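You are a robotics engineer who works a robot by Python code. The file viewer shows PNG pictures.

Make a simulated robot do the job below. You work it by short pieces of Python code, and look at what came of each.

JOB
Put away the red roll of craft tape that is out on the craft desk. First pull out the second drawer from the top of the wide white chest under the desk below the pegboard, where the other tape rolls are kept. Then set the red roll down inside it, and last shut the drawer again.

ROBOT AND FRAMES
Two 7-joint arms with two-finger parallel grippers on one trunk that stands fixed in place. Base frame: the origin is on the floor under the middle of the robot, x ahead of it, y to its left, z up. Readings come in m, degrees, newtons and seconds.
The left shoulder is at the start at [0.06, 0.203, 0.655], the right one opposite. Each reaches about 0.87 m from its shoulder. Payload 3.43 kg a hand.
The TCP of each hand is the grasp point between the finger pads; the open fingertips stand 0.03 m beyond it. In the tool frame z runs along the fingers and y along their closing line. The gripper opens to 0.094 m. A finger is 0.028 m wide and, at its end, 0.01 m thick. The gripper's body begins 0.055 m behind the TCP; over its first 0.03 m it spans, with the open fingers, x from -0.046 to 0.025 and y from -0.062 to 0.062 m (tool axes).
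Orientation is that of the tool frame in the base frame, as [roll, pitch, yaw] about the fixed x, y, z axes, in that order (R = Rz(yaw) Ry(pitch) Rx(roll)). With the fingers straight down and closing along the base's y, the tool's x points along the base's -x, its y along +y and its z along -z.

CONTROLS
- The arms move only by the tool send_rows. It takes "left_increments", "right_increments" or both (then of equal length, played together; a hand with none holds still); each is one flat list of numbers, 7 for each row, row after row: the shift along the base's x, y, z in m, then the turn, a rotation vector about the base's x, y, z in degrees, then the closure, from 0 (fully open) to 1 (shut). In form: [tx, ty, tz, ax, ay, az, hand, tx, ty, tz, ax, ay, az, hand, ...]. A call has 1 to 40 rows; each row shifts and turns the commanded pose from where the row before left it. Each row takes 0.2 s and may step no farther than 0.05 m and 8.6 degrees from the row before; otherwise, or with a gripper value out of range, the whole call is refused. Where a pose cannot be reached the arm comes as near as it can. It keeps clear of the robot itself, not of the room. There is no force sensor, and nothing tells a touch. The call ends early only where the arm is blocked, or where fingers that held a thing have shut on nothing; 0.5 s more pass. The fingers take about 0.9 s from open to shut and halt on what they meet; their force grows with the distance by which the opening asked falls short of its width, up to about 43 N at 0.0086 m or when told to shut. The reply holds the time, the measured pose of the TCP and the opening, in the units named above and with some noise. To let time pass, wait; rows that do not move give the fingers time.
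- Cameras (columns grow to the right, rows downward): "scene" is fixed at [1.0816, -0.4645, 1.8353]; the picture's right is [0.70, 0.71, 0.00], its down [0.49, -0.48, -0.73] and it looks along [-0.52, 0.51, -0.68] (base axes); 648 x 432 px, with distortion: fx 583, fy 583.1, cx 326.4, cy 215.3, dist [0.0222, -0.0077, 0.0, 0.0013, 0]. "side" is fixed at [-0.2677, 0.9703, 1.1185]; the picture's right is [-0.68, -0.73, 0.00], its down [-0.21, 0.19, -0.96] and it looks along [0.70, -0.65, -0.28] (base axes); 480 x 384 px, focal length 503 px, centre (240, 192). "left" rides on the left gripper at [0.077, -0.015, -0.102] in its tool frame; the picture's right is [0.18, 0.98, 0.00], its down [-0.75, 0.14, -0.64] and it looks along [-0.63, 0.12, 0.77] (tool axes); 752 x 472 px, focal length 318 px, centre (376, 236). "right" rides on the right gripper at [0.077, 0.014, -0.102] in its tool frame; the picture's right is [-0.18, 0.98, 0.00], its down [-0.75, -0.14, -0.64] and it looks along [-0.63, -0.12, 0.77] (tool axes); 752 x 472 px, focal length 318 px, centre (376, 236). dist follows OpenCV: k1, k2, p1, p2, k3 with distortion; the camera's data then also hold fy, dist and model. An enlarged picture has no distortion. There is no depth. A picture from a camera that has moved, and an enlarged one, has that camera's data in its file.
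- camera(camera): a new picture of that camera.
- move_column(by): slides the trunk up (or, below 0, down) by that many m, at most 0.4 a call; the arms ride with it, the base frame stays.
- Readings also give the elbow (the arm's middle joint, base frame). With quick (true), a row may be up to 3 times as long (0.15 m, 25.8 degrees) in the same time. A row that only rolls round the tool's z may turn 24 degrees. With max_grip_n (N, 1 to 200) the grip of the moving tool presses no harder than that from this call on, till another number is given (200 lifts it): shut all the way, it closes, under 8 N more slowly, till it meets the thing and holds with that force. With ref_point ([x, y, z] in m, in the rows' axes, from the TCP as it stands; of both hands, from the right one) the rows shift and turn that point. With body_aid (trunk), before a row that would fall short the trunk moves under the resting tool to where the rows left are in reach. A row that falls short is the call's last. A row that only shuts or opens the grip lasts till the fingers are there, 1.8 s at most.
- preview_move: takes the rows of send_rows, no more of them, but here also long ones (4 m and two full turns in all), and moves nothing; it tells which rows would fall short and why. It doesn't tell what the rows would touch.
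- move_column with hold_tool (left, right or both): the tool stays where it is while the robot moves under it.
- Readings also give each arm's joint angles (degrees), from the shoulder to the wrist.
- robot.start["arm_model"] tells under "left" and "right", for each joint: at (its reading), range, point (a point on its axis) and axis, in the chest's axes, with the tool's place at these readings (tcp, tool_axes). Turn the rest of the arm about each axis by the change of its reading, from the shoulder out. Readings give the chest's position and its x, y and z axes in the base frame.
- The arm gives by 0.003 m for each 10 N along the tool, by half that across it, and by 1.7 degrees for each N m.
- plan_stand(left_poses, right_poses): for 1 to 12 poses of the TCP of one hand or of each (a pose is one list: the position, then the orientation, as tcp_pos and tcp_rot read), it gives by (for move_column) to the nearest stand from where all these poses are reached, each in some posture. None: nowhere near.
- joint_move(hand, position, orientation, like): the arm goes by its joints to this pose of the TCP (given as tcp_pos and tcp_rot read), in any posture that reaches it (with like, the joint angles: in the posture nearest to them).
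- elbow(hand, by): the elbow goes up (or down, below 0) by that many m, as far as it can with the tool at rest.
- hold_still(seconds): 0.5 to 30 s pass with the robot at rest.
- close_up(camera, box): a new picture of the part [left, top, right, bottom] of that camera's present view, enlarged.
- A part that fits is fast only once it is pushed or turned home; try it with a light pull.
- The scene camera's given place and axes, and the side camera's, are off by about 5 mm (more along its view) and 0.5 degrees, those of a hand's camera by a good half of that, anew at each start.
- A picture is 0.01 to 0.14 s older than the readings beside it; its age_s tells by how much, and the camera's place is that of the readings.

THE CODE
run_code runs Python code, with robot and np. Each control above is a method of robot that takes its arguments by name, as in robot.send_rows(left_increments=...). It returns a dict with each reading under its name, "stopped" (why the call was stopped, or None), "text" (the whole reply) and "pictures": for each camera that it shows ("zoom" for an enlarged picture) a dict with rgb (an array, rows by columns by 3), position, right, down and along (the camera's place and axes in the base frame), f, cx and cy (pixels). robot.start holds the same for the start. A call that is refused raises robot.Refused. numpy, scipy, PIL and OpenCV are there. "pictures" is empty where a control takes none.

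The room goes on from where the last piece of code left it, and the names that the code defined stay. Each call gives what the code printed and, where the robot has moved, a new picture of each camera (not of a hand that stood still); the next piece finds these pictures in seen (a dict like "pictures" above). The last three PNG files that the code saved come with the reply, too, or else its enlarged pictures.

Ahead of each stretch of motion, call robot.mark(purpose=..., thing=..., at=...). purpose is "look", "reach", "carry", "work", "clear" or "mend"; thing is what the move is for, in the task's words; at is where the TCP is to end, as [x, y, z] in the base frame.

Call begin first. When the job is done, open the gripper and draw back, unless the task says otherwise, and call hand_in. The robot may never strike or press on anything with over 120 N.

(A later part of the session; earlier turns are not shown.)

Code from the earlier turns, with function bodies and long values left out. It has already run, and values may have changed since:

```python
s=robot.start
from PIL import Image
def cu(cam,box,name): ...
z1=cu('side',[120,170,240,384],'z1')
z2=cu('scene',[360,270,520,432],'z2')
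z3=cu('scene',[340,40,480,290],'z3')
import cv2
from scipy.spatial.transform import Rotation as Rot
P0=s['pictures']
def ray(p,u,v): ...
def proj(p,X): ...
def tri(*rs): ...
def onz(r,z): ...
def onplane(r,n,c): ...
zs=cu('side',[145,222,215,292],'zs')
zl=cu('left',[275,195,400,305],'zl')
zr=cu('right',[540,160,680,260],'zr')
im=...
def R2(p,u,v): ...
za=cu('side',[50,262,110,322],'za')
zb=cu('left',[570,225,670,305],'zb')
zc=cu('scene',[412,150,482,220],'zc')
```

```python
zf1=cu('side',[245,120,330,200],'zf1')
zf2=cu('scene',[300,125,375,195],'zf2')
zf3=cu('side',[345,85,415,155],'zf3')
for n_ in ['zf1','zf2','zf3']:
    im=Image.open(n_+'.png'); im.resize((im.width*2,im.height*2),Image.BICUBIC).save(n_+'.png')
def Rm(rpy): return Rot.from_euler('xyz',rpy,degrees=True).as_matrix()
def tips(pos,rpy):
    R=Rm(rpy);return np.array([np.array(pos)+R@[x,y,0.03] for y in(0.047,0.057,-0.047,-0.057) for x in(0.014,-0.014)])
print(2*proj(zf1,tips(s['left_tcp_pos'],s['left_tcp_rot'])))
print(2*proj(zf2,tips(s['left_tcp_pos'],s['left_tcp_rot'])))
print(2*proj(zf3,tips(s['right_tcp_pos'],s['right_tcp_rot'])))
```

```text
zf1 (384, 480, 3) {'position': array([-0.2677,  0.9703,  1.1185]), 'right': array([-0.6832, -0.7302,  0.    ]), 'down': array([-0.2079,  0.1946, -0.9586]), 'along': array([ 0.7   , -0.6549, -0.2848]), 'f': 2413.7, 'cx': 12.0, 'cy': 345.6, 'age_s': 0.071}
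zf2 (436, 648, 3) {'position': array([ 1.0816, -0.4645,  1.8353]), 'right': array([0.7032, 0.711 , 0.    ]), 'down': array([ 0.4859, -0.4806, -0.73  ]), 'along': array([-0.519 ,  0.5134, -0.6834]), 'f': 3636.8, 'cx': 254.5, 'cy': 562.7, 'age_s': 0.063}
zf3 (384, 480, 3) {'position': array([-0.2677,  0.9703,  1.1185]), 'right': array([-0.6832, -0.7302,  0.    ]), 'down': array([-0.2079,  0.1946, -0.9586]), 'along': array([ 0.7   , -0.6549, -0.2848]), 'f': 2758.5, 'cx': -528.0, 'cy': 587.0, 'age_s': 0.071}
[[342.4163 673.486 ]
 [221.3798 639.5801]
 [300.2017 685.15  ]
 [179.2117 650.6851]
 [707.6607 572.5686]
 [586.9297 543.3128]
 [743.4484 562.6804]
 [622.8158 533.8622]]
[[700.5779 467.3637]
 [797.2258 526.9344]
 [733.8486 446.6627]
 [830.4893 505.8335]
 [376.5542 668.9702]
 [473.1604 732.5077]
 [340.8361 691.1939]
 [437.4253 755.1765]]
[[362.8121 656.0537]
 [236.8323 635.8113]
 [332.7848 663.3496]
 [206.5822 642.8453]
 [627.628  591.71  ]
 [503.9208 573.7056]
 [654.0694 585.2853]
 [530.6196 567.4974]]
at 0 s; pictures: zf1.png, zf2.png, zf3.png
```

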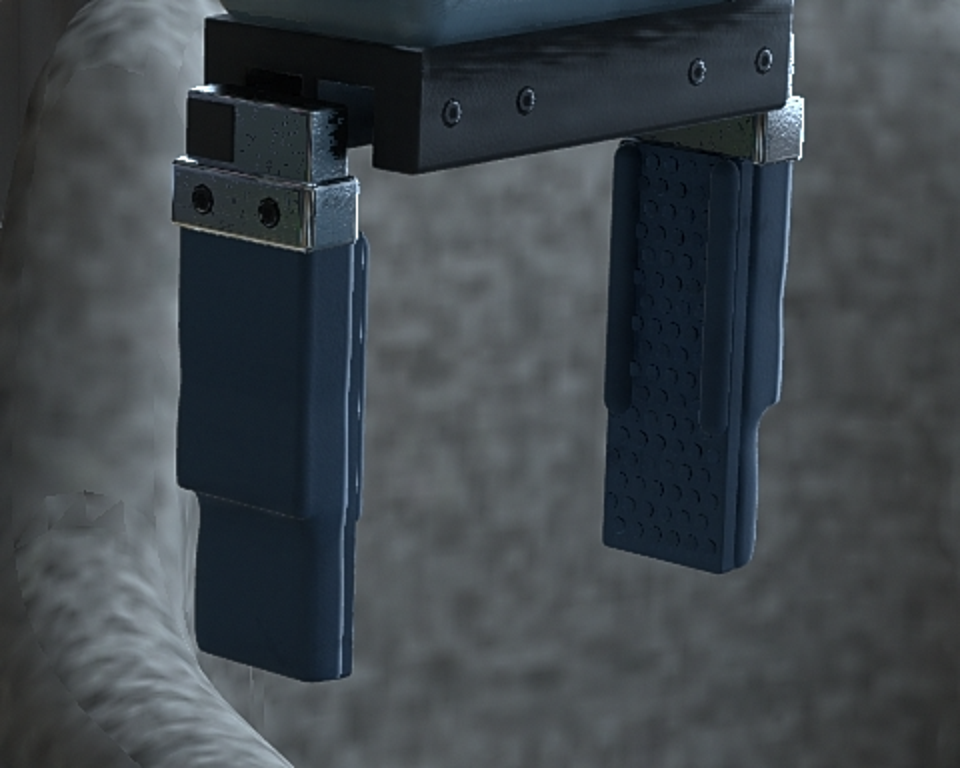

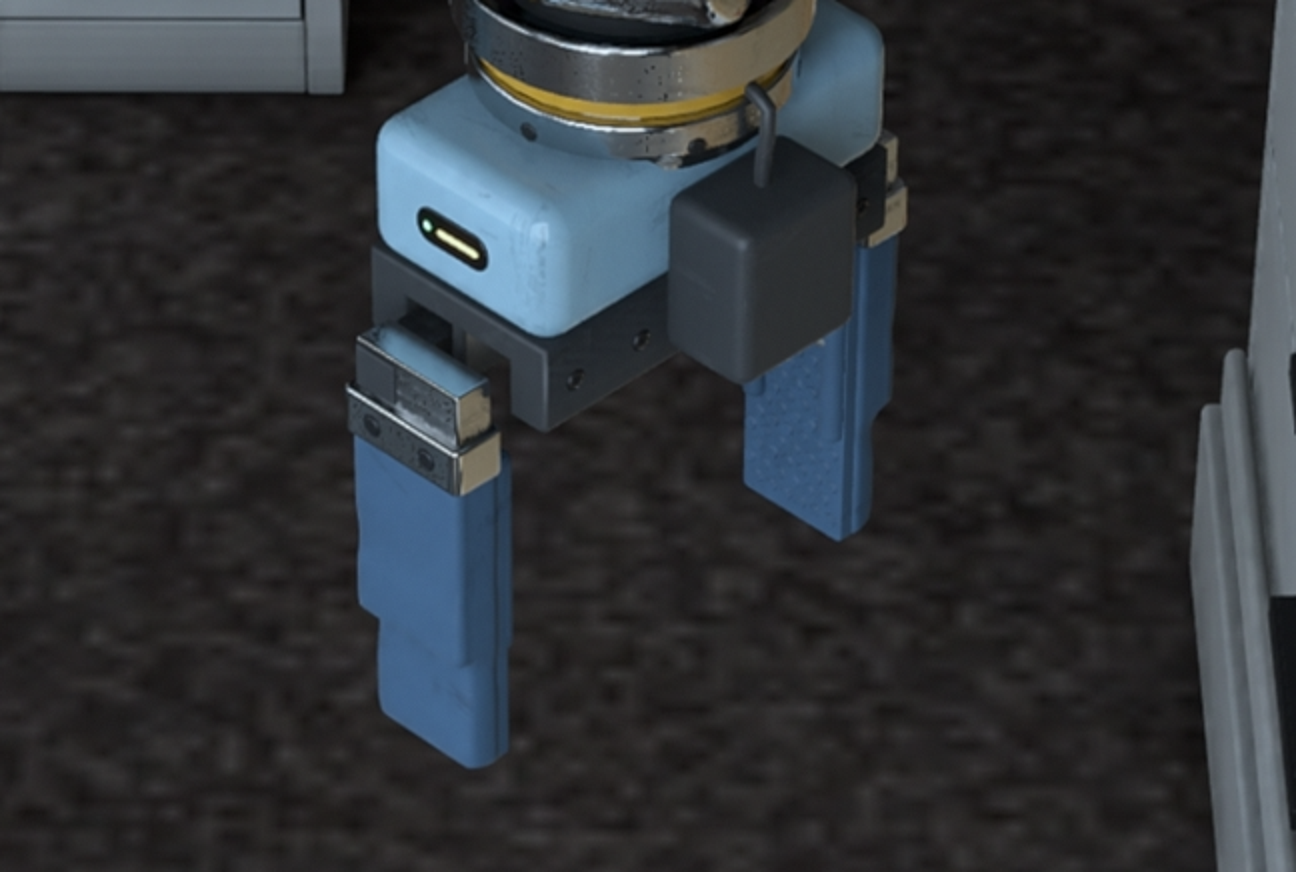

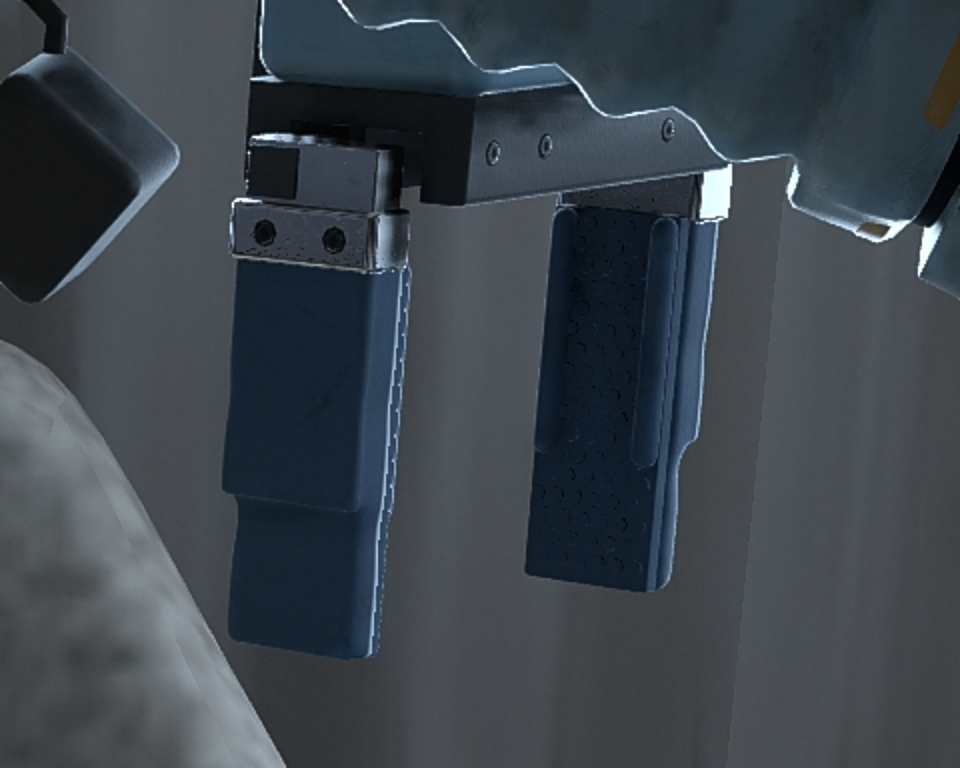

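```python
from scipy.optimize import least_squares
TL=tips(s['left_tcp_pos'],s['left_tcp_rot']);TR=tips(s['right_tcp_pos'],s['right_tcp_rot'])
def corr(p,c):
    # c: 3 shift, 3 rot in the camera's own axes
    A=np.stack([p['right'],p['down'],p['along']],1).astype(float)
    q=dict(p);q['position']=np.array(p['position'])+A@c[:3]
    B=A@Rot.from_rotvec(c[3:]).as_matrix()
    q['right'],q['down'],q['along']=B.T;return q
cams=['scene','side','left','right']
names=dict(yaw=np.radians(45),dp=0.68,tc=-0.215,w=0.12,z2=0.59,z1=0.672,z3=0.505,lip=0.009,df=0.695,zn=0.608,znb=0.592,rx=0.407,ry=0.681,rz=0.77,cx=0.725,cy=0.244,cz=0.74,fx=0.397,fy=0.575,ax=0.36,ay=0.6,bx=0.45,by=0.68)
def W(m,d,t,z): 
    c,s_=np.cos(m['yaw']),np.sin(m['yaw']);return np.array([c*d-s_*t,s_*d+c*t,z])
L=lambda m:m['tc']+m['w']/2; Rr=lambda m:m['tc']-m['w']/2
obs=[]
def add(f,*os_):
    for cam,p,u,v,sc in os_: obs.append((f,cam,p,(u+.5)/sc-.5*0,(v+.5)/sc-.5*0))
add(lambda m:W(m,m['dp'],L(m),m['z2']),('side',zs,437,679,2),('left',zl,851,472,2),('right',zr,720,316,2),('scene',z2,281.5,134.5,1))
add(lambda m:W(m,m['dp'],Rr(m),m['z2']),('side',zs,517,443,2),('left',zl,444,682,2),('scene',z2,299,239,1))
add(lambda m:W(m,m['dp'],L(m),m['z1']),('side',zs,424,310,2),('left',zl,822,762,2),('right',zr,1004,598,2),('scene',z2,291,81,1))
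add(lambda m:W(m,m['dp'],Rr(m),m['z1']),('side',zs,507,103,2))
add(lambda m:W(m,m['dp'],L(m),m['z3']),('left',zl,875,236,2),('right',zr,488,94,2),('scene',z2,272.5,185,1))
add(lambda m:W(m,m['dp'],Rr(m),m['z3']),('left',zl,503,442,2))
add(lambda m:W(m,m['dp'],L(m),m['z2']-m['lip']),('side',zs,438,717,2),('left',zl,851,446,2),('right',zr,694,291,2))
add(lambda m:W(m,m['df'],L(m)+.001,m['zn']),('side',zs,354,624,2),('left',zl,901,556,2),('right',zr,836,389,2))
add(lambda m:W(m,m['df'],L(m)+.001,m['znb']),('side',zs,358,689,2),('left',zl,901,506,2),('right',zr,783,340,2))
add(lambda m:W(m,m['df'],Rr(m)-.001,m['zn']),('side',zs,446,377,2),('left',zl,467,776,2))
add(lambda m:W(m,m['df'],Rr(m)-.001,m['znb']),('left',zl,478,722,2))
add(lambda m:np.array([m['rx'],m['ry'],m['rz']]),('side',za,233,129.5,1),('left',zb,406,295,1),('scene',zc,330,189.5,1))
add(lambda m:np.array([m['cx'],m['cy'],m['cz']]),('side',z1,246,51,1),('scene',z2,329,199,1))
add(lambda m:np.array([m['fx'],m['fy'],0]),('left',P0['left'],875,153,2),('right',P0['right'],1170,2,2))
add(lambda m:TL[4],('side',zf1,722,573,2),('scene',zf2,410,684,2))
add(lambda m:TL[5],('side',zf1,603,545,2),('scene',zf2,508,748,2))
add(lambda m:TL[0],('side',zf1,353,674,2),('scene',zf2,743,484,2))
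add(lambda m:TL[1],('scene',zf2,839,542,2))
add(lambda m:TR[4],('side',zf3,646,592,2))
add(lambda m:TR[5],('side',zf3,525,574,2))
def solve(verbose=True):
    keys=list(names)
    def un(x): return {c:x[6*i:6*i+6] for i,c in enumerate(cams)},dict(zip(keys,x[24:]))
    def res(x):
        C,m=un(x);r=[]
        for f,cam,p,u,v in obs:
            X=f(m);e=(proj(corr(p,C[cam]),X)[0]-[u,v])/p['f']*np.linalg.norm(X-p['position'])
            sig=max(0.0005,0.8*np.linalg.norm(X-p['position'])/p['f'])
            r+=list(e/sig)
        for c in cams:
            k=1 if c in('scene','side') else .6
            r+=list(C[c][:3]/(0.004*k))+list(C[c][3:]/np.radians(.4*k))
        r+=[(m[k]-names[k])/1 for k in keys]
        return np.array(r)
    o=least_squares(res,np.r_[np.zeros(24),list(names.values())])
    C,m=un(o.x);sd=np.sqrt(np.diag(np.linalg.inv(o.jac.T@o.jac)))[24:]
    if verbose:
        print('cost',o.cost,np.round(o.fun[:2*len(obs)],1))
        for c in cams: print(c,C[c][:3],np.degrees(C[c][3:]))
        print({k:(round(m[k],4),round(e,4)) for k,e in zip(keys,sd)},np.degrees(m['yaw']))
    return C,m
C,m=solve()
# long lines for the yaw
for cam,p,pts,z in [('scene',P0['scene'],[(443,345),(402,74),(389,3)],m['cz']),('left',zl,[(18,790/2),(1500/2,258/2)],m['zn']),('right',P0['right'],[(585,1),(420.5,185)],0)]:
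    X=[onz(ray(corr(p,C[cam]),*uv),z) for uv in pts]
    print(cam,X,[np.degrees(np.arctan2(*(x-X[0])[1::-1])) for x in X[1:]])
# roll size
pa=corr(za,C['side'])
a,b=onz(ray(pa,131,142),m['rz']),onz(ray(pa,335,118),m['rz']);print('dia',np.linalg.norm(a-b))
for h in(0.025,0.03,0.035):
    th=np.linspace(0,6.28,60);X=np.stack([m['rx']+.025*np.cos(th),m['ry']+.025*np.sin(th),0*th+m['rz']-h],1);print(h,proj(pa,X).max(0),proj(pa,X).min(0))
```

```text
cost 94.57904978421129 [-0.1  1.5 -0.2 -1.1  1.3 -1.4  0.7 -0.8 -0.  -1.3 -2.   1.5 -2.   2.
 -0.7  1.9 -0.1 -0.9  3.4 -1.9  1.1 -1.4 -0.8 -0.5 -0.5 -1.4  1.8 -2.4
  0.4 -0.6 -1.7  0.9  0.1  0.3  0.9 -0.6  1.9 -0.9  1.  -2.  -2.5  1.5
 -4.5  3.4  0.6 -0.1 -0.8  1.1 -3.6  3.4 -0.2  0.6  2.8 -1.3  3.2 -0.1
 -0.5 -0.3  0.3  0.1 -0.6  0.7  0.9  0.2  0.5 -0.1  0.9  0.8 -1.  -0.6
 -0.   0.1  1.5  0.1 -0.6 -0.4  1.   0.1  1.   0.  -1.3 -0.7 -0.9  0.2
  0.5  0.1 -0.7  0. ]
scene [ 0.0035 -0.0018  0.0053] [ 0.0704 -0.4293 -0.1448]
side [ 0.0008 -0.0012 -0.0009] [-0.0781 -0.2291 -0.1059]
left [-0.0022 -0.0011  0.0001] [-0.0194  0.0152 -0.3835]
right [ 0.0013  0.0019 -0.0033] [ 0.0045 -0.2975  0.0883]
{'yaw': (np.float64(0.792), np.float64(0.0026)), 'dp': (np.float64(0.6791), np.float64(0.001)), 'tc': (np.float64(-0.2201), np.float64(0.002)), 'w': (np.float64(0.1199), np.float64(0.0005)), 'z2': (np.float64(0.5906), np.float64(0.0013)), 'z1': (np.float64(0.6732), np.float64(0.0011)), 'z3': (np.float64(0.5069), np.float64(0.0015)), 'lip': (np.float64(0.008), np.float64(0.0004)), 'df': (np.float64(0.6951), np.float64(0.001)), 'zn': (np.float64(0.6053), np.float64(0.0013)), 'znb': (np.float64(0.5894), np.float64(0.0013)), 'rx': (np.float64(0.4026), np.float64(0.0009)), 'ry': (np.float64(0.6797), np.float64(0.0012)), 'rz': (np.float64(0.7715),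 np.float64(0.0009)), 'cx': (np.float64(0.7182), np.float64(0.0014)), 'cy': (np.float64(0.2478), np.float64(0.0013)), 'cz': (np.float64(0.7392), np.float64(0.0015)), 'fx': (np.float64(0.3971), np.float64(0.0024)), 'fy': (np.float64(0.5718), np.float64(0.0023)), 'ax': (np.float64(0.36), np.float64(1.0)), 'ay': (np.float64(0.6), np.float64(1.0)), 'bx': (np.float64(0.45), np.float64(1.0)), 'by': (np.float64(0.68), np.float64(1.0))} 45.37894550318286
scene [array([0.7213, 0.2472, 0.7392]), array([-0.1131,  1.0907,  0.7392]), array([-0.5617,  1.5285,  0.7392])] [np.float64(134.68905534826402), np.float64(135.03587389583953)]
left [array([0.7136, 0.1979, 0.6053]), array([0.4976, 0.4867, 0.6053])] [np.float64(126.7754873070367)]
right [array([0.3979, 0.5736, 0.    ]), array([0.8785, 0.0879, 0.    ])] [np.float64(-45.301644119262136)]
dia 0.04607136988614168
0.025 [350.6334 276.8844] [131.4786 174.9335]
0.03 [352.3041 296.1845] [133.5944 193.2524]
0.035 [353.9687 315.4107] [135.7024 211.5052]
at 0 s; pictures: none, as the robot has not moved
```

```python
from scipy.spatial.transform import Slerp
from scipy.interpolate import BSpline
pull_c=W(m,m['dp'],m['tc'],m['z2']-0.004); print('pull',pull_c)
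YAW=np.radians(44.9); D=np.array([np.cos(YAW),np.sin(YAW),0]);T=np.array([-np.sin(YAW),np.cos(YAW),0]);Z=np.array([0,0,1.])
def dtz(X): X=np.array(X);return np.array([X@D,X@T,X[2]])
def xyz(d,t,z): return d*D+t*T+z*Z
def rpy(R): return list(Rot.from_matrix(R).as_euler('xyz',degrees=True))
cmd={h:[np.array(s[h+'_tcp_pos']),Rm(s[h+'_tcp_rot']),0.0] for h in('left','right')}
def ease(n,a=0.3):
    t=(np.arange(n)+.5)/n; v=np.minimum(1,np.minimum(t,1-t)/a); v=np.sin(v*np.pi/2)**1.3
    return np.cumsum(v)/v.sum()
def plan(h,pts,R1=None,g1=None,n=10,rspan=(0,1),gspan=(0,1),start=None,a=0.3):
    p0,R0,g0=start or cmd[h]
    R1=R0 if R1 is None else R1; g1=g0 if g1 is None else g1
    cp=np.array([p0]+list(pts));k=min(2,len(cp)-1)
    kn=np.r_[[0]*k,np.linspace(0,1,len(cp)-k+1),[1]*k]
    u=np.linspace(0,1,600);Q=BSpline(kn,cp,k)(u);l=np.r_[0,np.cumsum(np.linalg.norm(np.diff(Q,axis=0),axis=1))]
    rv=Rot.from_matrix(R1@R0.T).as_rotvec()
    rows=[];pp=p0;fp=0
    for f in ease(n,a):
        p=np.array([np.interp(f*l[-1],l,Q[:,i]) for i in range(3)])
        fr=np.clip((f-rspan[0])/(rspan[1]-rspan[0]),0,1);fg=np.clip((f-gspan[0])/(gspan[1]-gspan[0]),0,1)
        rows.append(list(p-pp)+list(np.degrees(rv*(fr-fp)))+[g0+(g1-g0)*fg]);pp=p;fp=fr
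    rows=np.array(rows)
    print(h,'rows',n,'max step',np.linalg.norm(rows[:,:3],axis=1).max().round(4),'max turn',np.linalg.norm(rows[:,3:6],axis=1).max().round(2))
    return rows,[cp[-1].copy(),R1,g1]
fl=lambda r:[float(x) for x in np.array(r).ravel()]
Rpull=np.stack([T,Z,D],1)
grasp=pull_c+D*(0.012-0.03); pre=grasp-0.05*D
r1,e1=plan('right',[pre-0.12*D+0.04*Z,pre],Rpull,0.6,n=18,rspan=(0,0.95))
r2,e2=plan('right',[grasp],n=3,start=e1)
r3,e3=plan('right',[grasp-0.27*D],n=10,start=e2)
print(robot.preview_move(right_increments=fl(np.vstack([r1,r2,r3])))['text'])
print('chest B',robot.plan_stand(left_poses=[[-0.15,1.09,0.586]+rpy(Rpull)])['text'])
roll=np.array([m['rx'],m['ry'],0.741]);print(dtz(roll),dtz(pull_c))
print('chair leg',onz(ray(P0['right'],310,82),0),'seat corner',onz(ray(P0['right'],360,185),0.42))
print('trunk plate',[dtz(onz(ray(P0['scene'],u/2,v/2),0.48)) for u,v in[(560,585),(545,625),(520,650),(330,775)]])
```

```text
pull [0.6336 0.3288 0.5866]
right rows 18 max step 0.0386 max turn 7.68
right rows 3 max step 0.0207 max turn 0.0
right rows 10 max step 0.0358 max turn 0.0
every row is in reach
chest B by: None
[0.765  0.1972 0.741 ] [ 0.6809 -0.2144  0.5866]
chair leg [ 0.454  -0.2056  0.    ] seat corner [ 0.5946 -0.0632  0.42  ]
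trunk plate [array([0.292 , 0.0177, 0.48  ]), array([ 0.2752, -0.0563,  0.48  ]), array([ 0.2431, -0.1004,  0.48  ]), array([ 0.0157, -0.2979,  0.48  ])]
at 0 s; pictures: scene, side
```

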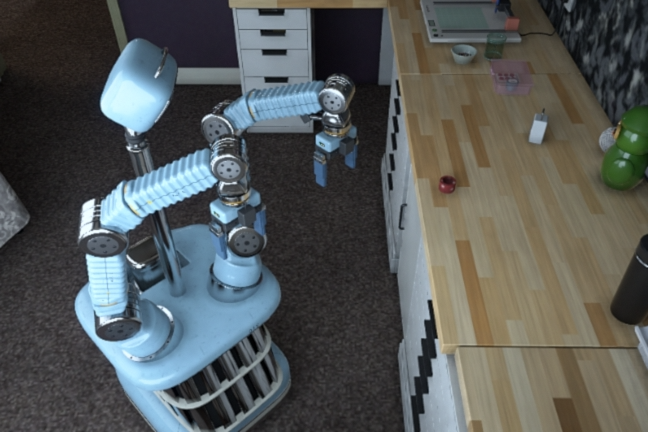

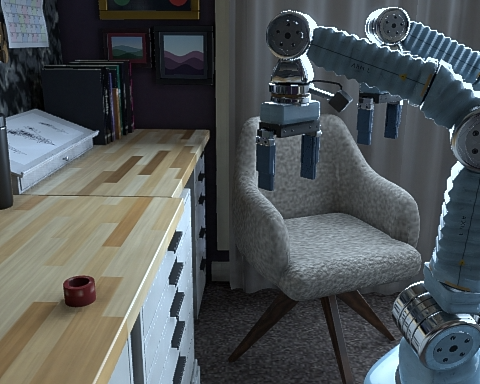

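```python
S=corr(P0['side'],C['side']);Rc=corr(P0['right'],C['right']);Lc=corr(P0['left'],C['left'])
for nm,rs in dict(leg=[ray(S,231,359),ray(Rc,378,200),],legb=[ray(Rc,310,82),ray(Lc,163,42)],seatcorner=[ray(S,298,283),ray(Rc,358,186),ray(Lc,152,168)],seatcorner2=[ray(S,417,255),ray(Rc,143,160)],armfront=[ray(S,281,232),ray(Rc,359,225),ray(Lc,135,215)]).items():
    X,e=tri(*rs);print(nm,X,dtz(X),e)
for z in (0.45,0.5,0.55,0.6,0.65):
    print(z,[dtz(onz(ray(Rc,u,v),z)) for u,v in[(372,218),(377,250),(376,280)]],[dtz(onz(ray(Lc,u,v),z)) for u,v in[(162,205),(163,225)]])
```

```text
leg [ 0.9089 -0.0808  0.0136] [ 0.5868 -0.6988  0.0136] [0.0022, 0.0022]
legb [ 0.4534 -0.2082  0.0039] [ 0.1742 -0.4675  0.0039] [0.0014, 0.0014]
seatcorner [ 0.5901 -0.0606  0.437 ] [ 0.3752 -0.4595  0.437 ] [0.0078, 0.0078, 0.0109]
seatcorner2 [ 0.4392 -0.4767  0.4585] [-0.0254 -0.6477  0.4585] [0.0054, 0.0054]
armfront [ 0.6168 -0.0391  0.5731] [ 0.4092 -0.4631  0.5731] [0.0342, 0.0303, 0.024]
0.45 [array([ 0.438 , -0.5107,  0.45  ]), array([ 0.5053, -0.5881,  0.45  ]), array([ 0.5669, -0.6829,  0.45  ])] [array([ 0.4441, -0.4995,  0.45  ]), array([ 0.478 , -0.5485,  0.45  ])]
0.5 [array([ 0.4179, -0.4795,  0.5   ]), array([ 0.4796, -0.5504,  0.5   ]), array([ 0.536 , -0.6374,  0.5   ])] [array([ 0.4385, -0.4465,  0.5   ]), array([ 0.4694, -0.4912,  0.5   ])]
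0.55 [array([ 0.3977, -0.4483,  0.55  ]), array([ 0.4538, -0.5128,  0.55  ]), array([ 0.5052, -0.5919,  0.55  ])] [array([ 0.4328, -0.3935,  0.55  ]), array([ 0.4608, -0.434 ,  0.55  ])]
0.6 [array([ 0.3776, -0.4171,  0.6   ]), array([ 0.4281, -0.4752,  0.6   ]), array([ 0.4744, -0.5464,  0.6   ])] [array([ 0.4272, -0.3405,  0.6   ]), array([ 0.4522, -0.3767,  0.6   ])]
0.65 [array([ 0.3575, -0.3859,  0.65  ]), array([ 0.4024, -0.4375,  0.65  ]), array([ 0.4435, -0.5008,  0.65  ])] [array([ 0.4215, -0.2875,  0.65  ]), array([ 0.4436, -0.3195,  0.65  ])]
at 0 s; pictures: none, as the robot has not moved
```

```python
df=dtz(W(m,m['df'],m['tc'],0))[0];print('face d',df)
print('drawer ends',[dtz(onplane(ray(Rc,u/2,v/2),D,df)) for u,v in[(1415,82),(1326,62),(898,526),(884,473)]],[dtz(onplane(ray(Lc,u/2,v/2),D,df)) for u,v in[(946,341),(925,296)]])
w1=cu('side',[200,170,340,310],'w1');w2=cu('right',[300,160,460,300],'w2');w3=cu('left',[60,140,260,320],'w3')
from PIL import ImageDraw
for nm,p,c in[('w1',w1,'side'),('w2',w2,'right'),('w3',w3,'left')]:
    im=Image.fromarray(p['rgb']);im=im.resize((im.width*2,im.height*2),Image.BICUBIC);dr=ImageDraw.Draw(im);q=corr(p,C[c])
    for out,col in[(0,'white'),(0.15,'lime'),(0.2,'yellow'),(0.25,'orange'),(0.3,'red')]:
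        X=[xyz(df-out,t,z) for t,z in[(-0.4,0.606),(-0.535,0.606),(-0.535,0.525),(-0.4,0.525)]]
        dr.line([tuple(a) for a in 2*proj(q,np.array(X))],fill=col,width=2)
    im.save(nm+'.png')
```

```text
face d 0.6969413225521739
drawer ends [array([0.6969, 0.0991, 0.4398]), array([0.6969, 0.1   , 0.3318]), array([ 0.6969, -0.5247,  0.4402]), array([ 0.6969, -0.5265,  0.3272])] [array([0.6969, 0.0992, 0.5248]), array([0.6969, 0.0996, 0.4338])]
w1 (384, 480, 3) {'position': array([-0.2677,  0.9703,  1.1185]), 'right': array([-0.6832, -0.7302,  0.    ]), 'down': array([-0.2079,  0.1946, -0.9586]), 'along': array([ 0.7   , -0.6549, -0.2848]), 'f': 1379.2, 'cx': 157.7, 'cy': 60.3, 'age_s': 0.071}
w2 (472, 752, 3) {'position': array([0.2343, 0.0411, 1.0481]), 'right': array([ 0.1829,  0.9831, -0.0005]), 'down': array([ 0.755 , -0.1402,  0.6405]), 'along': array([ 0.6297, -0.1175, -0.7678]), 'f': 1071.8, 'cx': 362.5, 'cy': 256.2, 'age_s': 0.017}
w3 (472, 752, 3) {'position': array([0.1913, 0.3478, 1.0259]), 'right': array([-0.1842,  0.9829,  0.002 ]), 'down': array([0.7537, 0.14  , 0.6422]), 'along': array([ 0.6309,  0.1198, -0.7665]), 'f': 833.7, 'cx': 942.4, 'cy': 251.7, 'age_s': 0.031}
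at 0 s; pictures: w1.png, w2.png, w3.png
```

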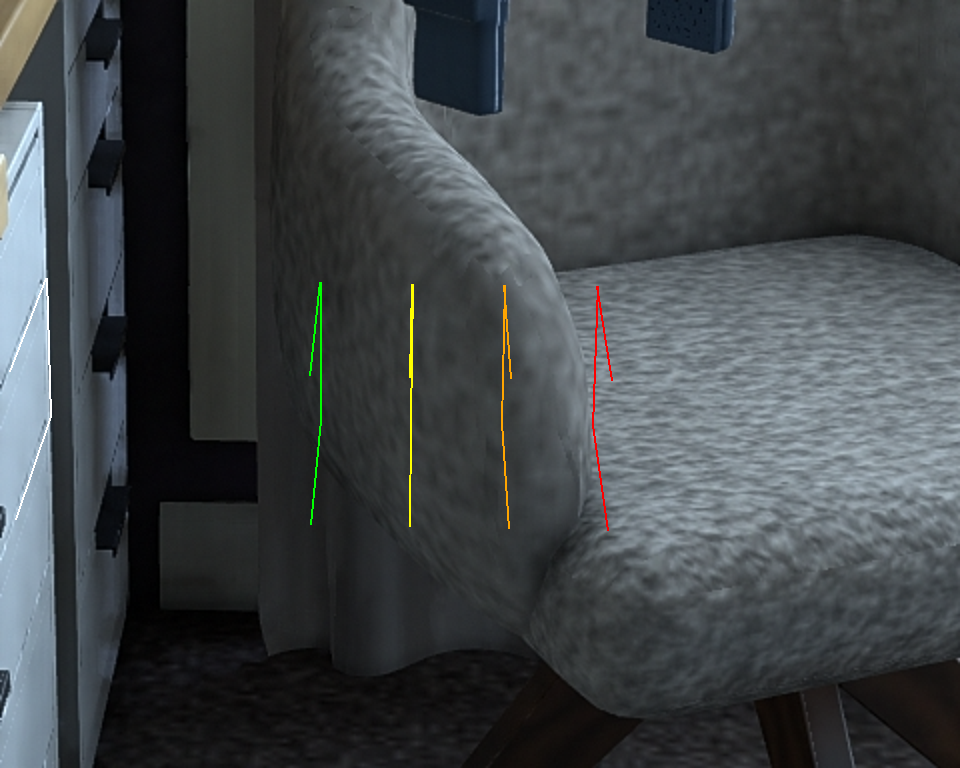

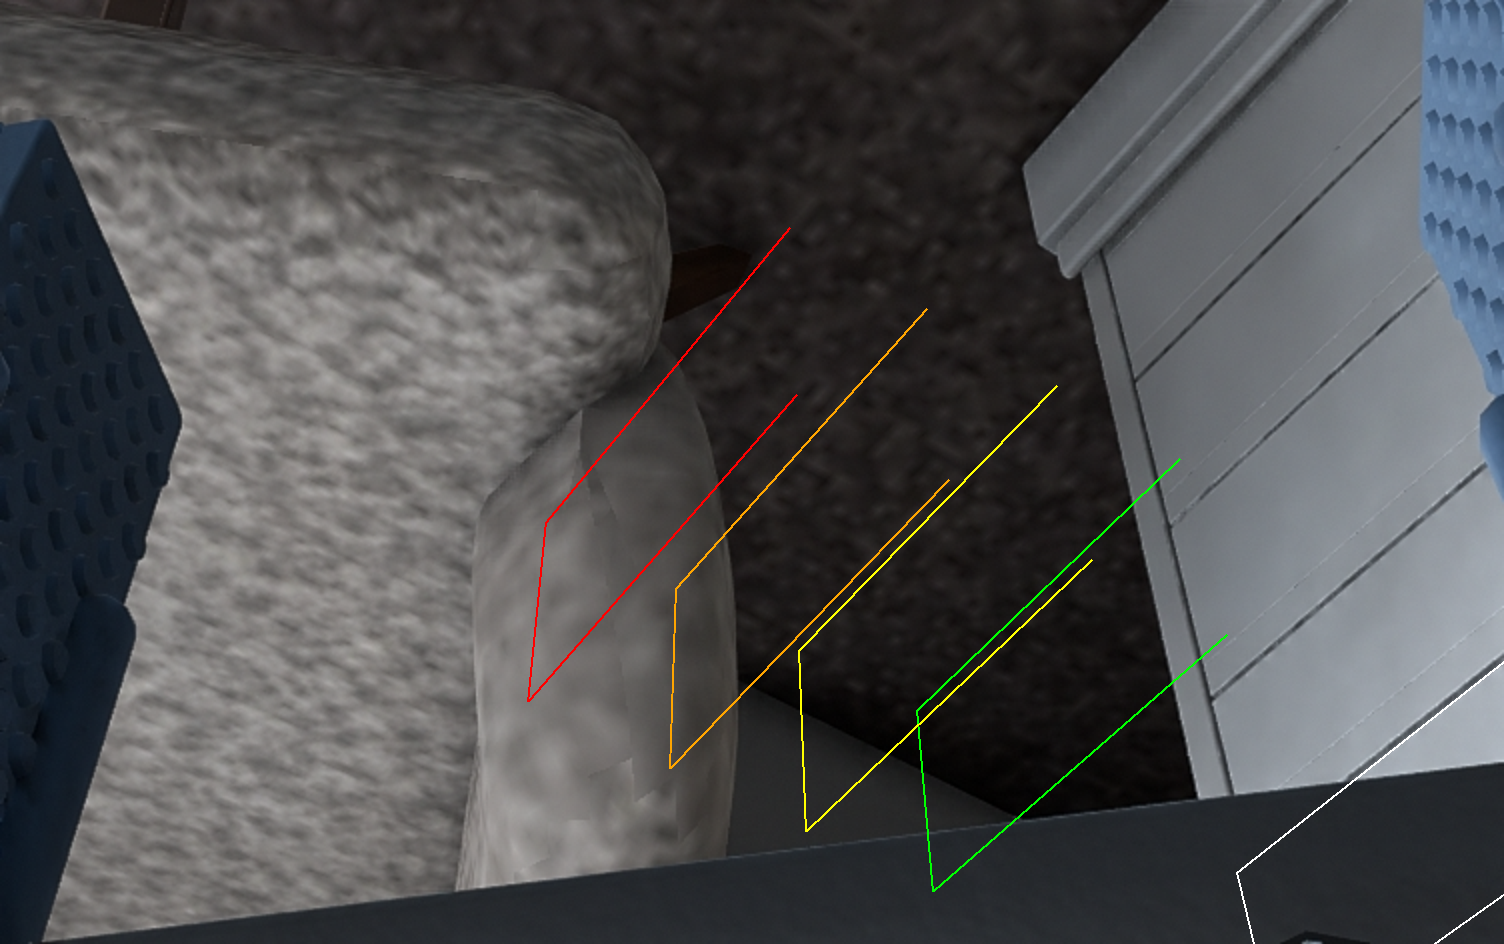

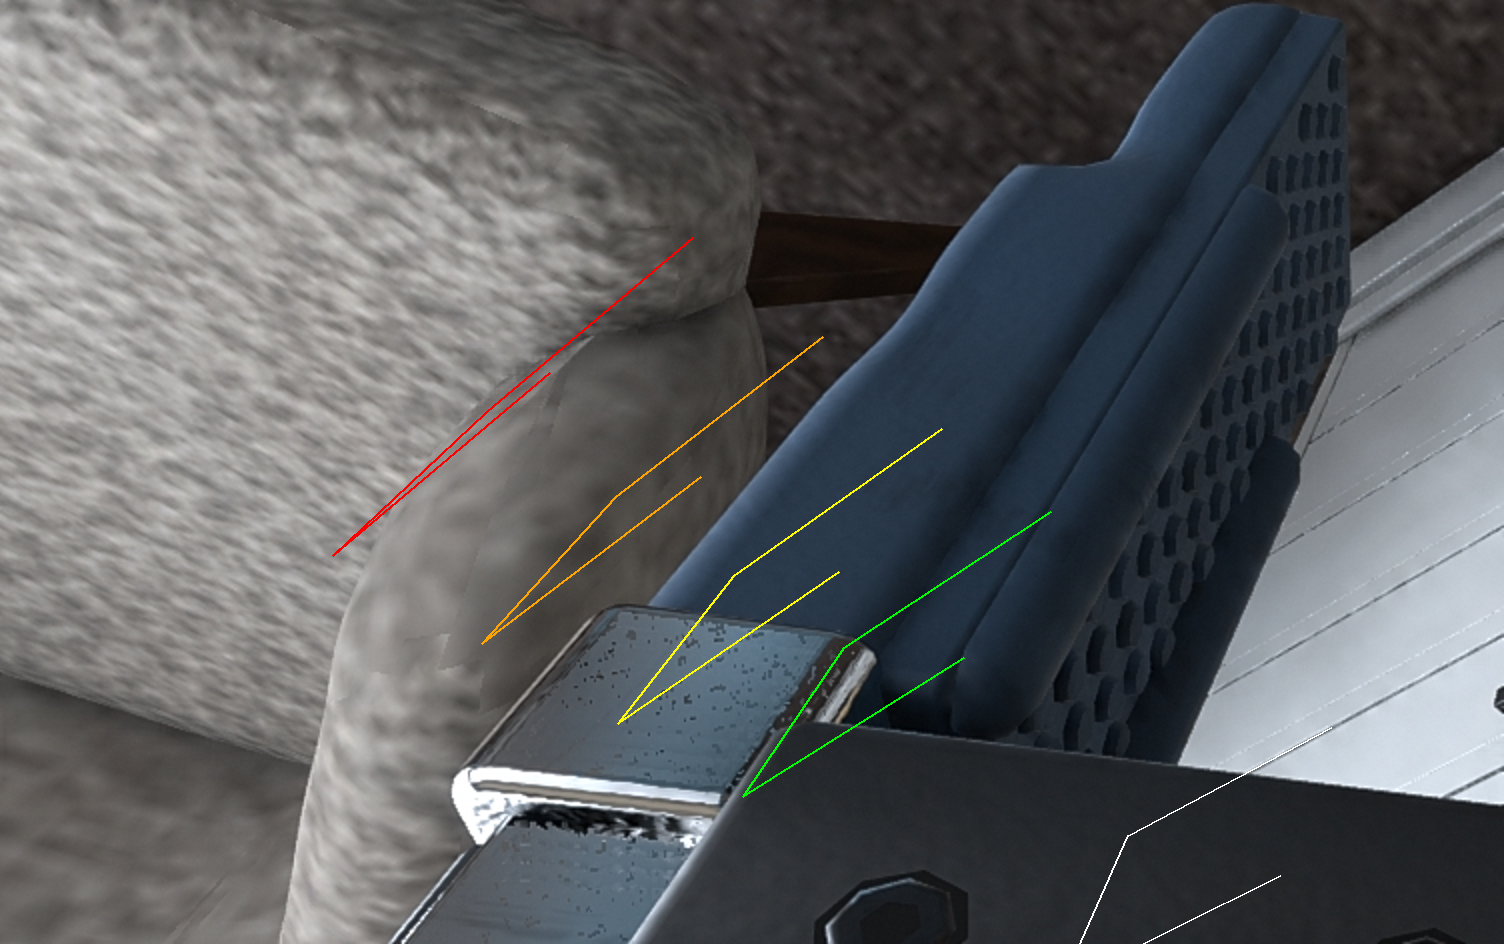

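```python
q1,q2,q3=corr(w1,C['side']),corr(w2,C['right']),corr(w3,C['left'])
for nm,rs in dict(a=[R2(q2,632,760),R2(q3,450,633)],b=[R2(q2,637,803),R2(q3,443,670)],j=[R2(q2,660,340),R2(q3,745,292),R2(q1,525,635)],k=[R2(q2,582,410),R2(q3,590,338)],l=[R2(q2,600,500),R2(q3,548,430)]).items():
    X,e=tri(*rs);print(nm,dtz(X),e,2*proj(q1,X))
```

```text
a [ 0.4377 -0.5419  0.6036] [0.0009, 0.0009] [[521.278  285.5056]]
b [ 0.4445 -0.5491  0.6121] [0.001, 0.001] [[508.6508 266.0752]]
j [ 0.4315 -0.5306  0.401 ] [0.0017, 0.0028, 0.0019] [[524.9787 631.7153]]
k [ 0.4007 -0.5233  0.478 ] [0.0018, 0.0018] [[584.5595 512.3135]]
l [ 0.4112 -0.523   0.5224] [0.0044, 0.0044] [[567.6064 437.7501]]
at 0 s; pictures: none, as the robot has not moved
```

```python
def go(right=None,left=None,**kw):
    a={}
    if right is not None: a['right_increments']=fl(right[0])
    if left is not None: a['left_increments']=fl(left[0])
    r=robot.send_rows(**a,**kw)
    if right is not None: cmd['right']=right[1]
    if left is not None: cmd['left']=left[1]
    print(r['text']);print('stopped',r['stopped'])
    for h in cmd: print(h,'dtz',dtz(r[h+'_tcp_pos']),'err',dtz(np.array(r[h+'_tcp_pos'])-cmd[h][0]))
    return r
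robot.mark(purpose='reach',thing='pull of the second drawer from the top of the wide white chest',at=fl(grasp))
r=go(right=(r1,e1))
```

```text
time: 4.8
left_tcp_pos: [0.2669, 0.3649, 0.9256]
left_tcp_rot: [180.0, -0.1, 179.9]
left_gripper_width: 0.094
left_joint angles: [56.5, -23.8, 31.1, 83.1, -6.2, 108.3, -29.0]
left_elbow: [0.0171, 0.2169, 0.9945]
right_tcp_pos: [0.5846, 0.2788, 0.5881]
right_tcp_rot: [90.0, 0.0, 134.9]
right_gripper_width: 0.038
right_joint angles: [-22.3, 69.0, 21.1, 92.4, -9.0, -52.9, 58.5]
right_elbow: [0.3656, -0.107, 0.7902]
right joints allow a turn about the tool's z of: [200.0, -230.0]
trunk travel left (down, up): [-0.21, 0.04]
chest position: [0.0015, 0.0017, 0.6545]
chest axes: [[1.0, 0.0, -0.0019], [0.0, 1.0, -0.0013], [0.0019, 0.0013, 1.0]]
stopped None
left dtz [0.4466 0.0701 0.9256] err [ 0.0004 -0.0001  0.0004]
right dtz [ 0.6109 -0.2152  0.5881] err [-0.002  -0.0008  0.0015]
at 5 s; pictures: scene, right, side
```

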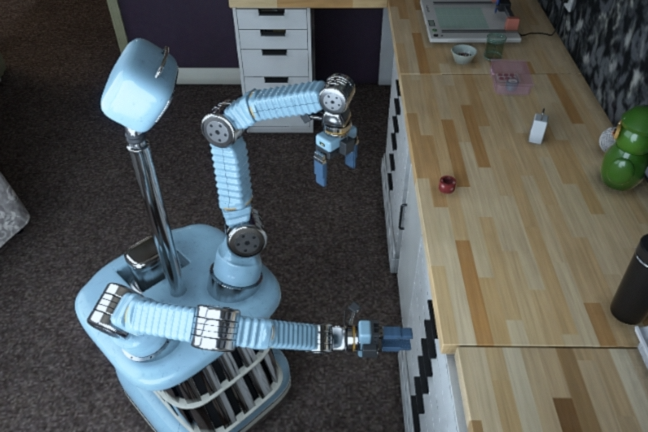

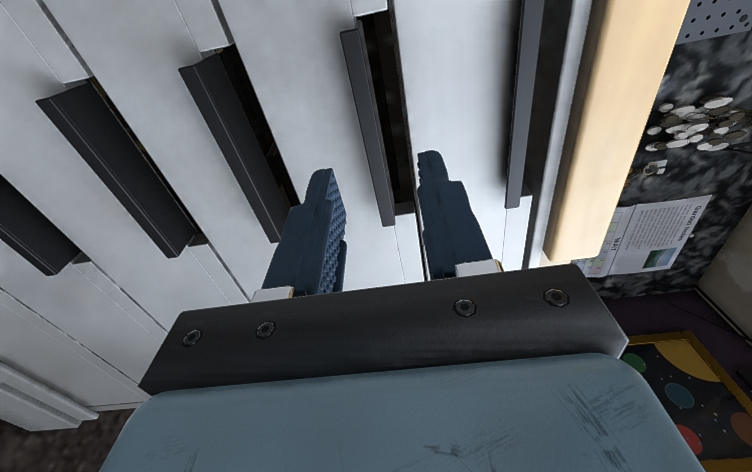

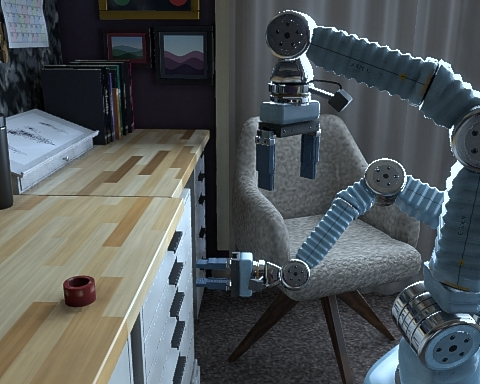

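```python
def cu2(cam,box,name):
    p=robot.close_up(camera=cam,box=box)['pictures']['zoom'];im=Image.fromarray(p['rgb']);im.resize((im.width*2,im.height*2),Image.BICUBIC).save(name+'.png');return p
print('pegboard corner',dtz(onplane(ray(seen['right'],752,30),D,1.33)),dtz(onplane(ray(seen['right'],677,43),D,1.33)))
v1=cu2('side',[160,240,230,305],'v1');v2=cu2('right',[300,0,480,250],'v2');v3=cu2('left',[230,170,400,305],'v3')
def tips2(pos,rp,w):
    R=Rm(rp);return np.array([np.array(pos)+R@[x,y,0.03] for y in(w/2,-w/2) for x in(0.014,-0.014)])
TT=tips2(r['right_tcp_pos'],r['right_tcp_rot'],0.038)
PP=np.array([W(m,m['dp'],L(m),m['z2']),W(m,m['dp'],L(m),m['z2']-.008),W(m,m['dp'],Rr(m),m['z2']),W(m,m['dp'],Rr(m),m['z2']-.008)])
for p,c in[(v1,'side'),(v2,'right'),(v3,'left')]:
    print(c,2*proj(corr(p,C[c]),TT),2*proj(corr(p,C[c]),PP))
```

```text
pegboard corner [ 1.33   -0.3887  1.3922] [ 1.33   -0.3855  1.2409]
side [[488.7715 343.3789]
 [505.7476 283.9616]
 [493.4083 516.1021]
 [510.1317 453.4241]] [[256.7985 522.9264]
 [258.2773 560.4242]
 [343.076  262.0128]
 [344.2639 296.5734]]
right [[840.3782 552.0517]
 [864.15   747.0628]
 [532.2286 606.911 ]
 [588.2597 790.6183]] [[632.1732  79.1237]
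 [568.3291  93.8627]
 [776.8483 843.0983]
 [734.2237 849.4698]]
left [[748.4753 581.5913]
 [667.2341 625.2059]
 [769.7591 485.5878]
 [692.042  528.7076]] [[990.7865 557.8449]
 [992.8139 537.6672]
 [656.186  733.5137]
 [661.2905 713.0304]]
at 5 s; pictures: v1.png, v2.png, v3.png
```

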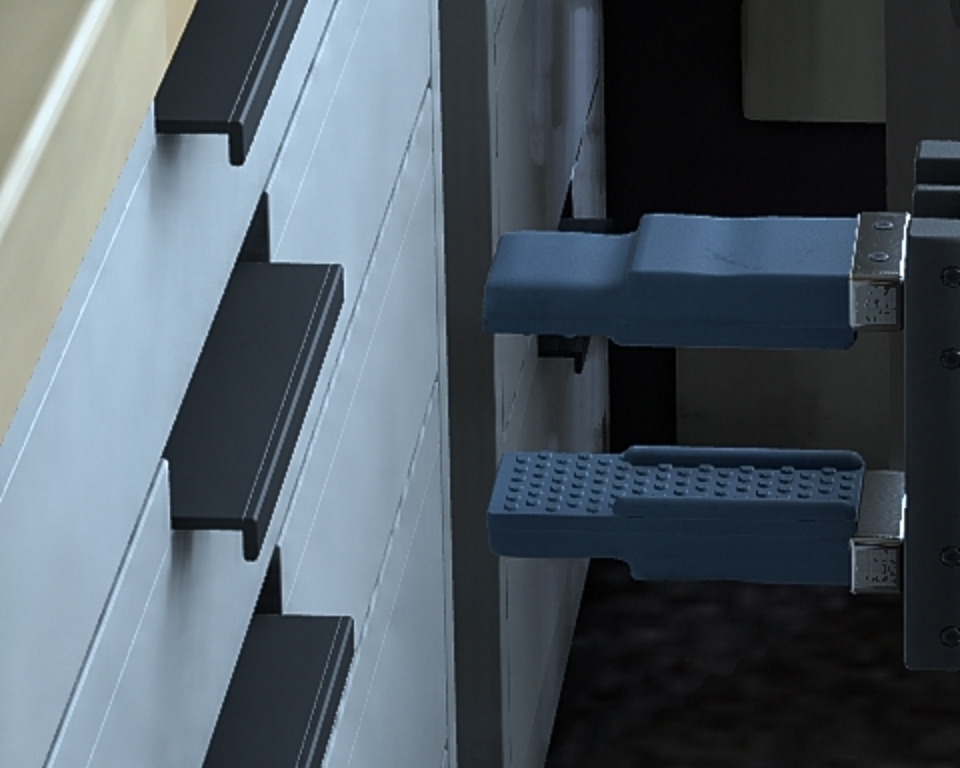

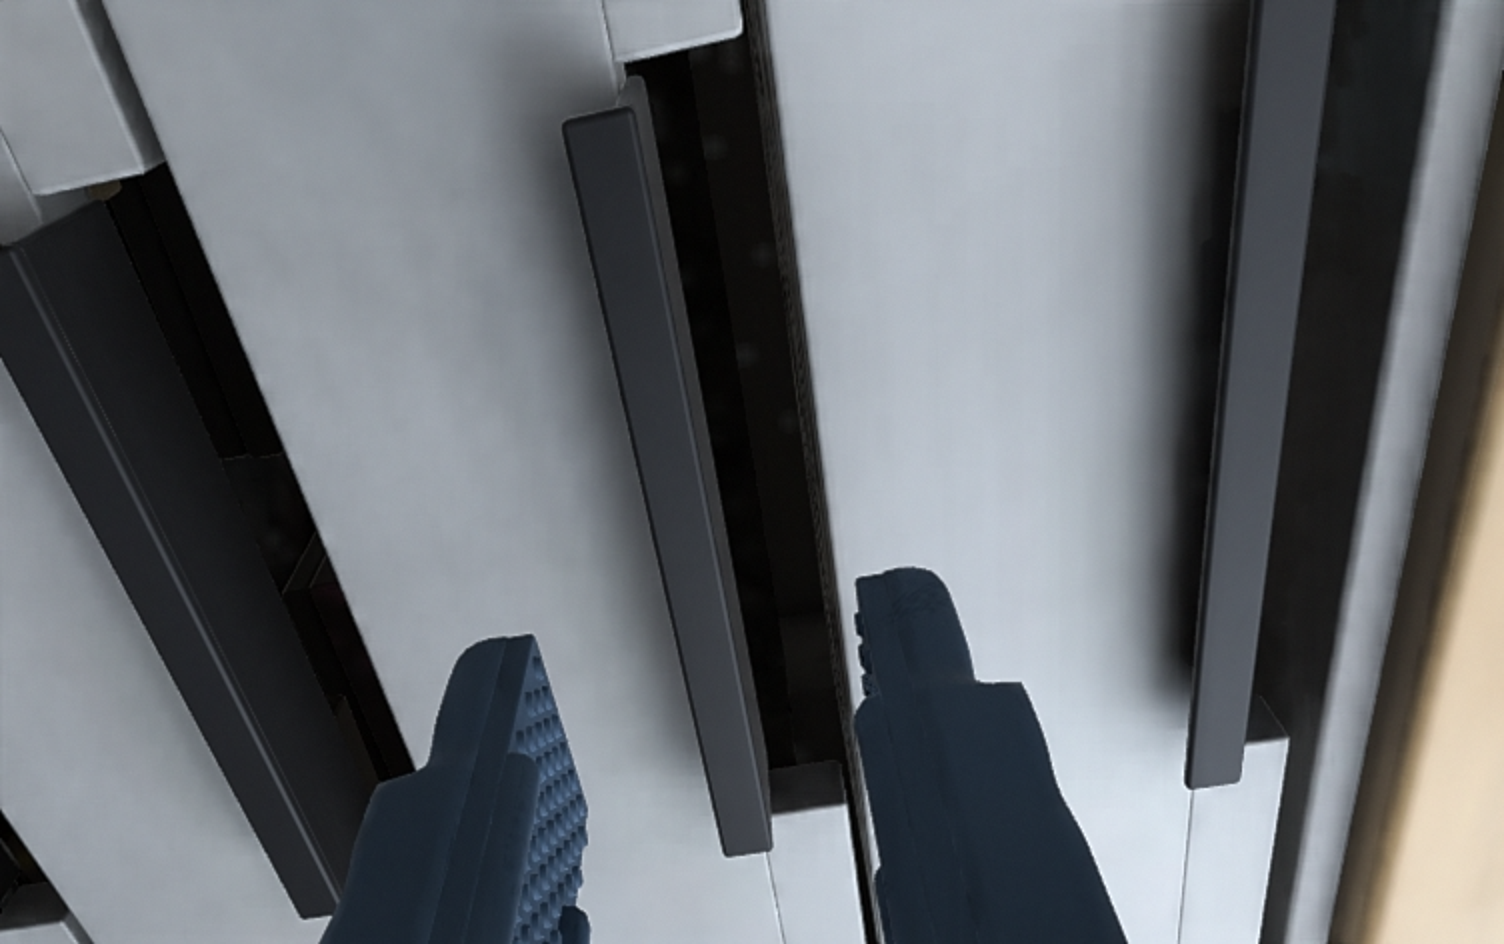

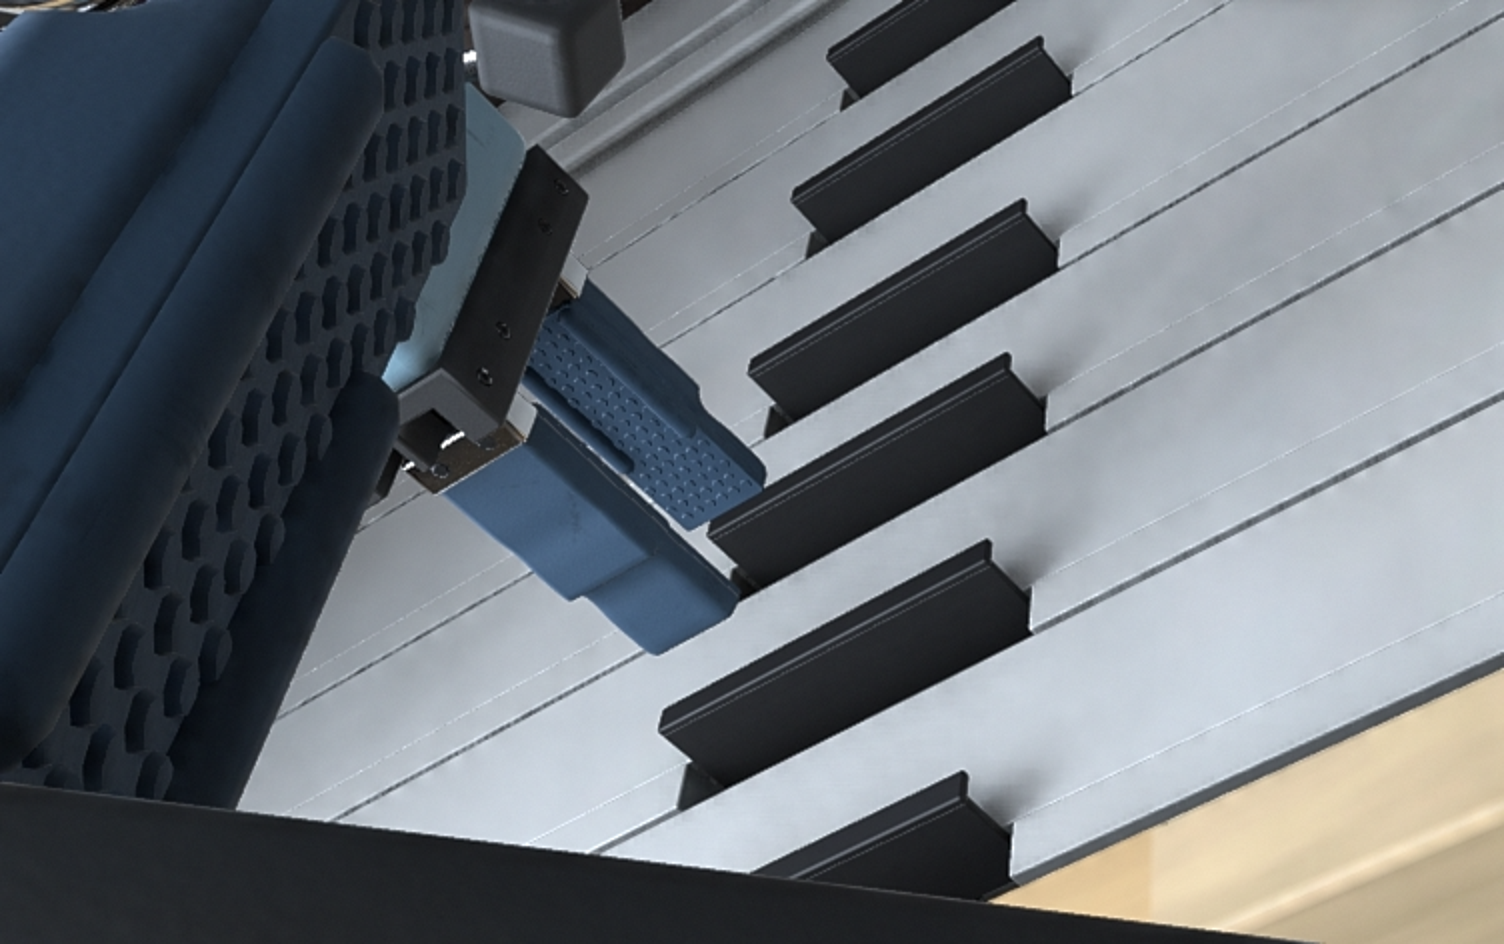

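```python
g=cmd['right'][0]+0.053*D-0.0026*Z
ra,ea=plan('right',[g],n=5)
ra=np.vstack([ra,[0,0,0,0,0,0,1.0]]);ea[2]=1.0
r=go(right=(ra,ea),max_grip_n=32)
closed_cmd=cmd['right'][0].copy();closed_meas=np.array(r['right_tcp_pos'])
if r['stopped'] is None and 0.003<r['right_gripper_width']<0.011:
    tgt=g-0.23*D
    robot.mark(purpose='work',thing='second drawer from the top: pull it out',at=fl(tgt))
    r=go(right=plan('right',[tgt],n=15))
```

```text
right rows 5 max step 0.0139 max turn 0.0
time: 7.8
left_tcp_pos: [0.2671, 0.3643, 0.9256]
left_tcp_rot: [180.0, -0.1, 179.9]
left_gripper_width: 0.094
left_joint angles: [56.5, -23.9, 31.1, 83.0, -6.2, 108.3, -29.1]
left_elbow: [0.0171, 0.2169, 0.9945]
right_tcp_pos: [0.6224, 0.3177, 0.5845]
right_tcp_rot: [90.0, 0.0, 134.9]
right_gripper_width: 0.0095
right_joint angles: [-24.8, 75.7, 21.4, 77.0, -9.7, -44.5, 59.2]
right_elbow: [0.367, -0.0735, 0.757]
right joints allow a turn about the tool's z of: [200.0, -260.0]
trunk travel left (down, up): [-0.21, 0.04]
chest position: [0.0014, 0.0006, 0.6537]
chest axes: [[1.0, 0.0, -0.0022], [0.0, 1.0, -0.0015], [0.0022, 0.0015, 1.0]]
stopped None
left dtz [0.4463 0.0695 0.9256] err [ 0.0001 -0.0006  0.0004]
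right dtz [ 0.6651 -0.2143  0.5845] err [-0.0008  0.0001  0.0005]
right rows 15 max step 0.0204 max turn 0.0
time: 11.1
left_tcp_pos: [0.2671, 0.3645, 0.9254]
left_tcp_rot: [180.0, -0.2, 179.9]
left_gripper_width: 0.094
left_joint angles: [56.5, -23.8, 31.1, 82.9, -6.2, 108.4, -29.1]
left_elbow: [0.0151, 0.2176, 0.9975]
right_tcp_pos: [0.4611, 0.1542, 0.5851]
right_tcp_rot: [89.9, 0.0, 134.7]
right_gripper_width: 0.0095
right_joint angles: [-14.4, 55.4, 21.1, 131.6, -11.2, -77.1, 57.0]
right_elbow: [0.351, -0.1796, 0.8421]
right joints allow a turn about the tool's z of: [200.0, -250.0]
trunk travel left (down, up): [-0.21, 0.04]
chest position: [0.0013, 0.0004, 0.6533]
chest axes: [[1.0, 0.0, -0.002], [0.0, 1.0, -0.0012], [0.002, 0.0012, 1.0]]
stopped None
left dtz [0.4465 0.0697 0.9254] err [ 0.0002 -0.0005  0.0002]
right dtz [ 0.4355 -0.2163  0.5851] err [-0.0005 -0.0019  0.0011]
at 11 s; pictures: scene, right, side
```

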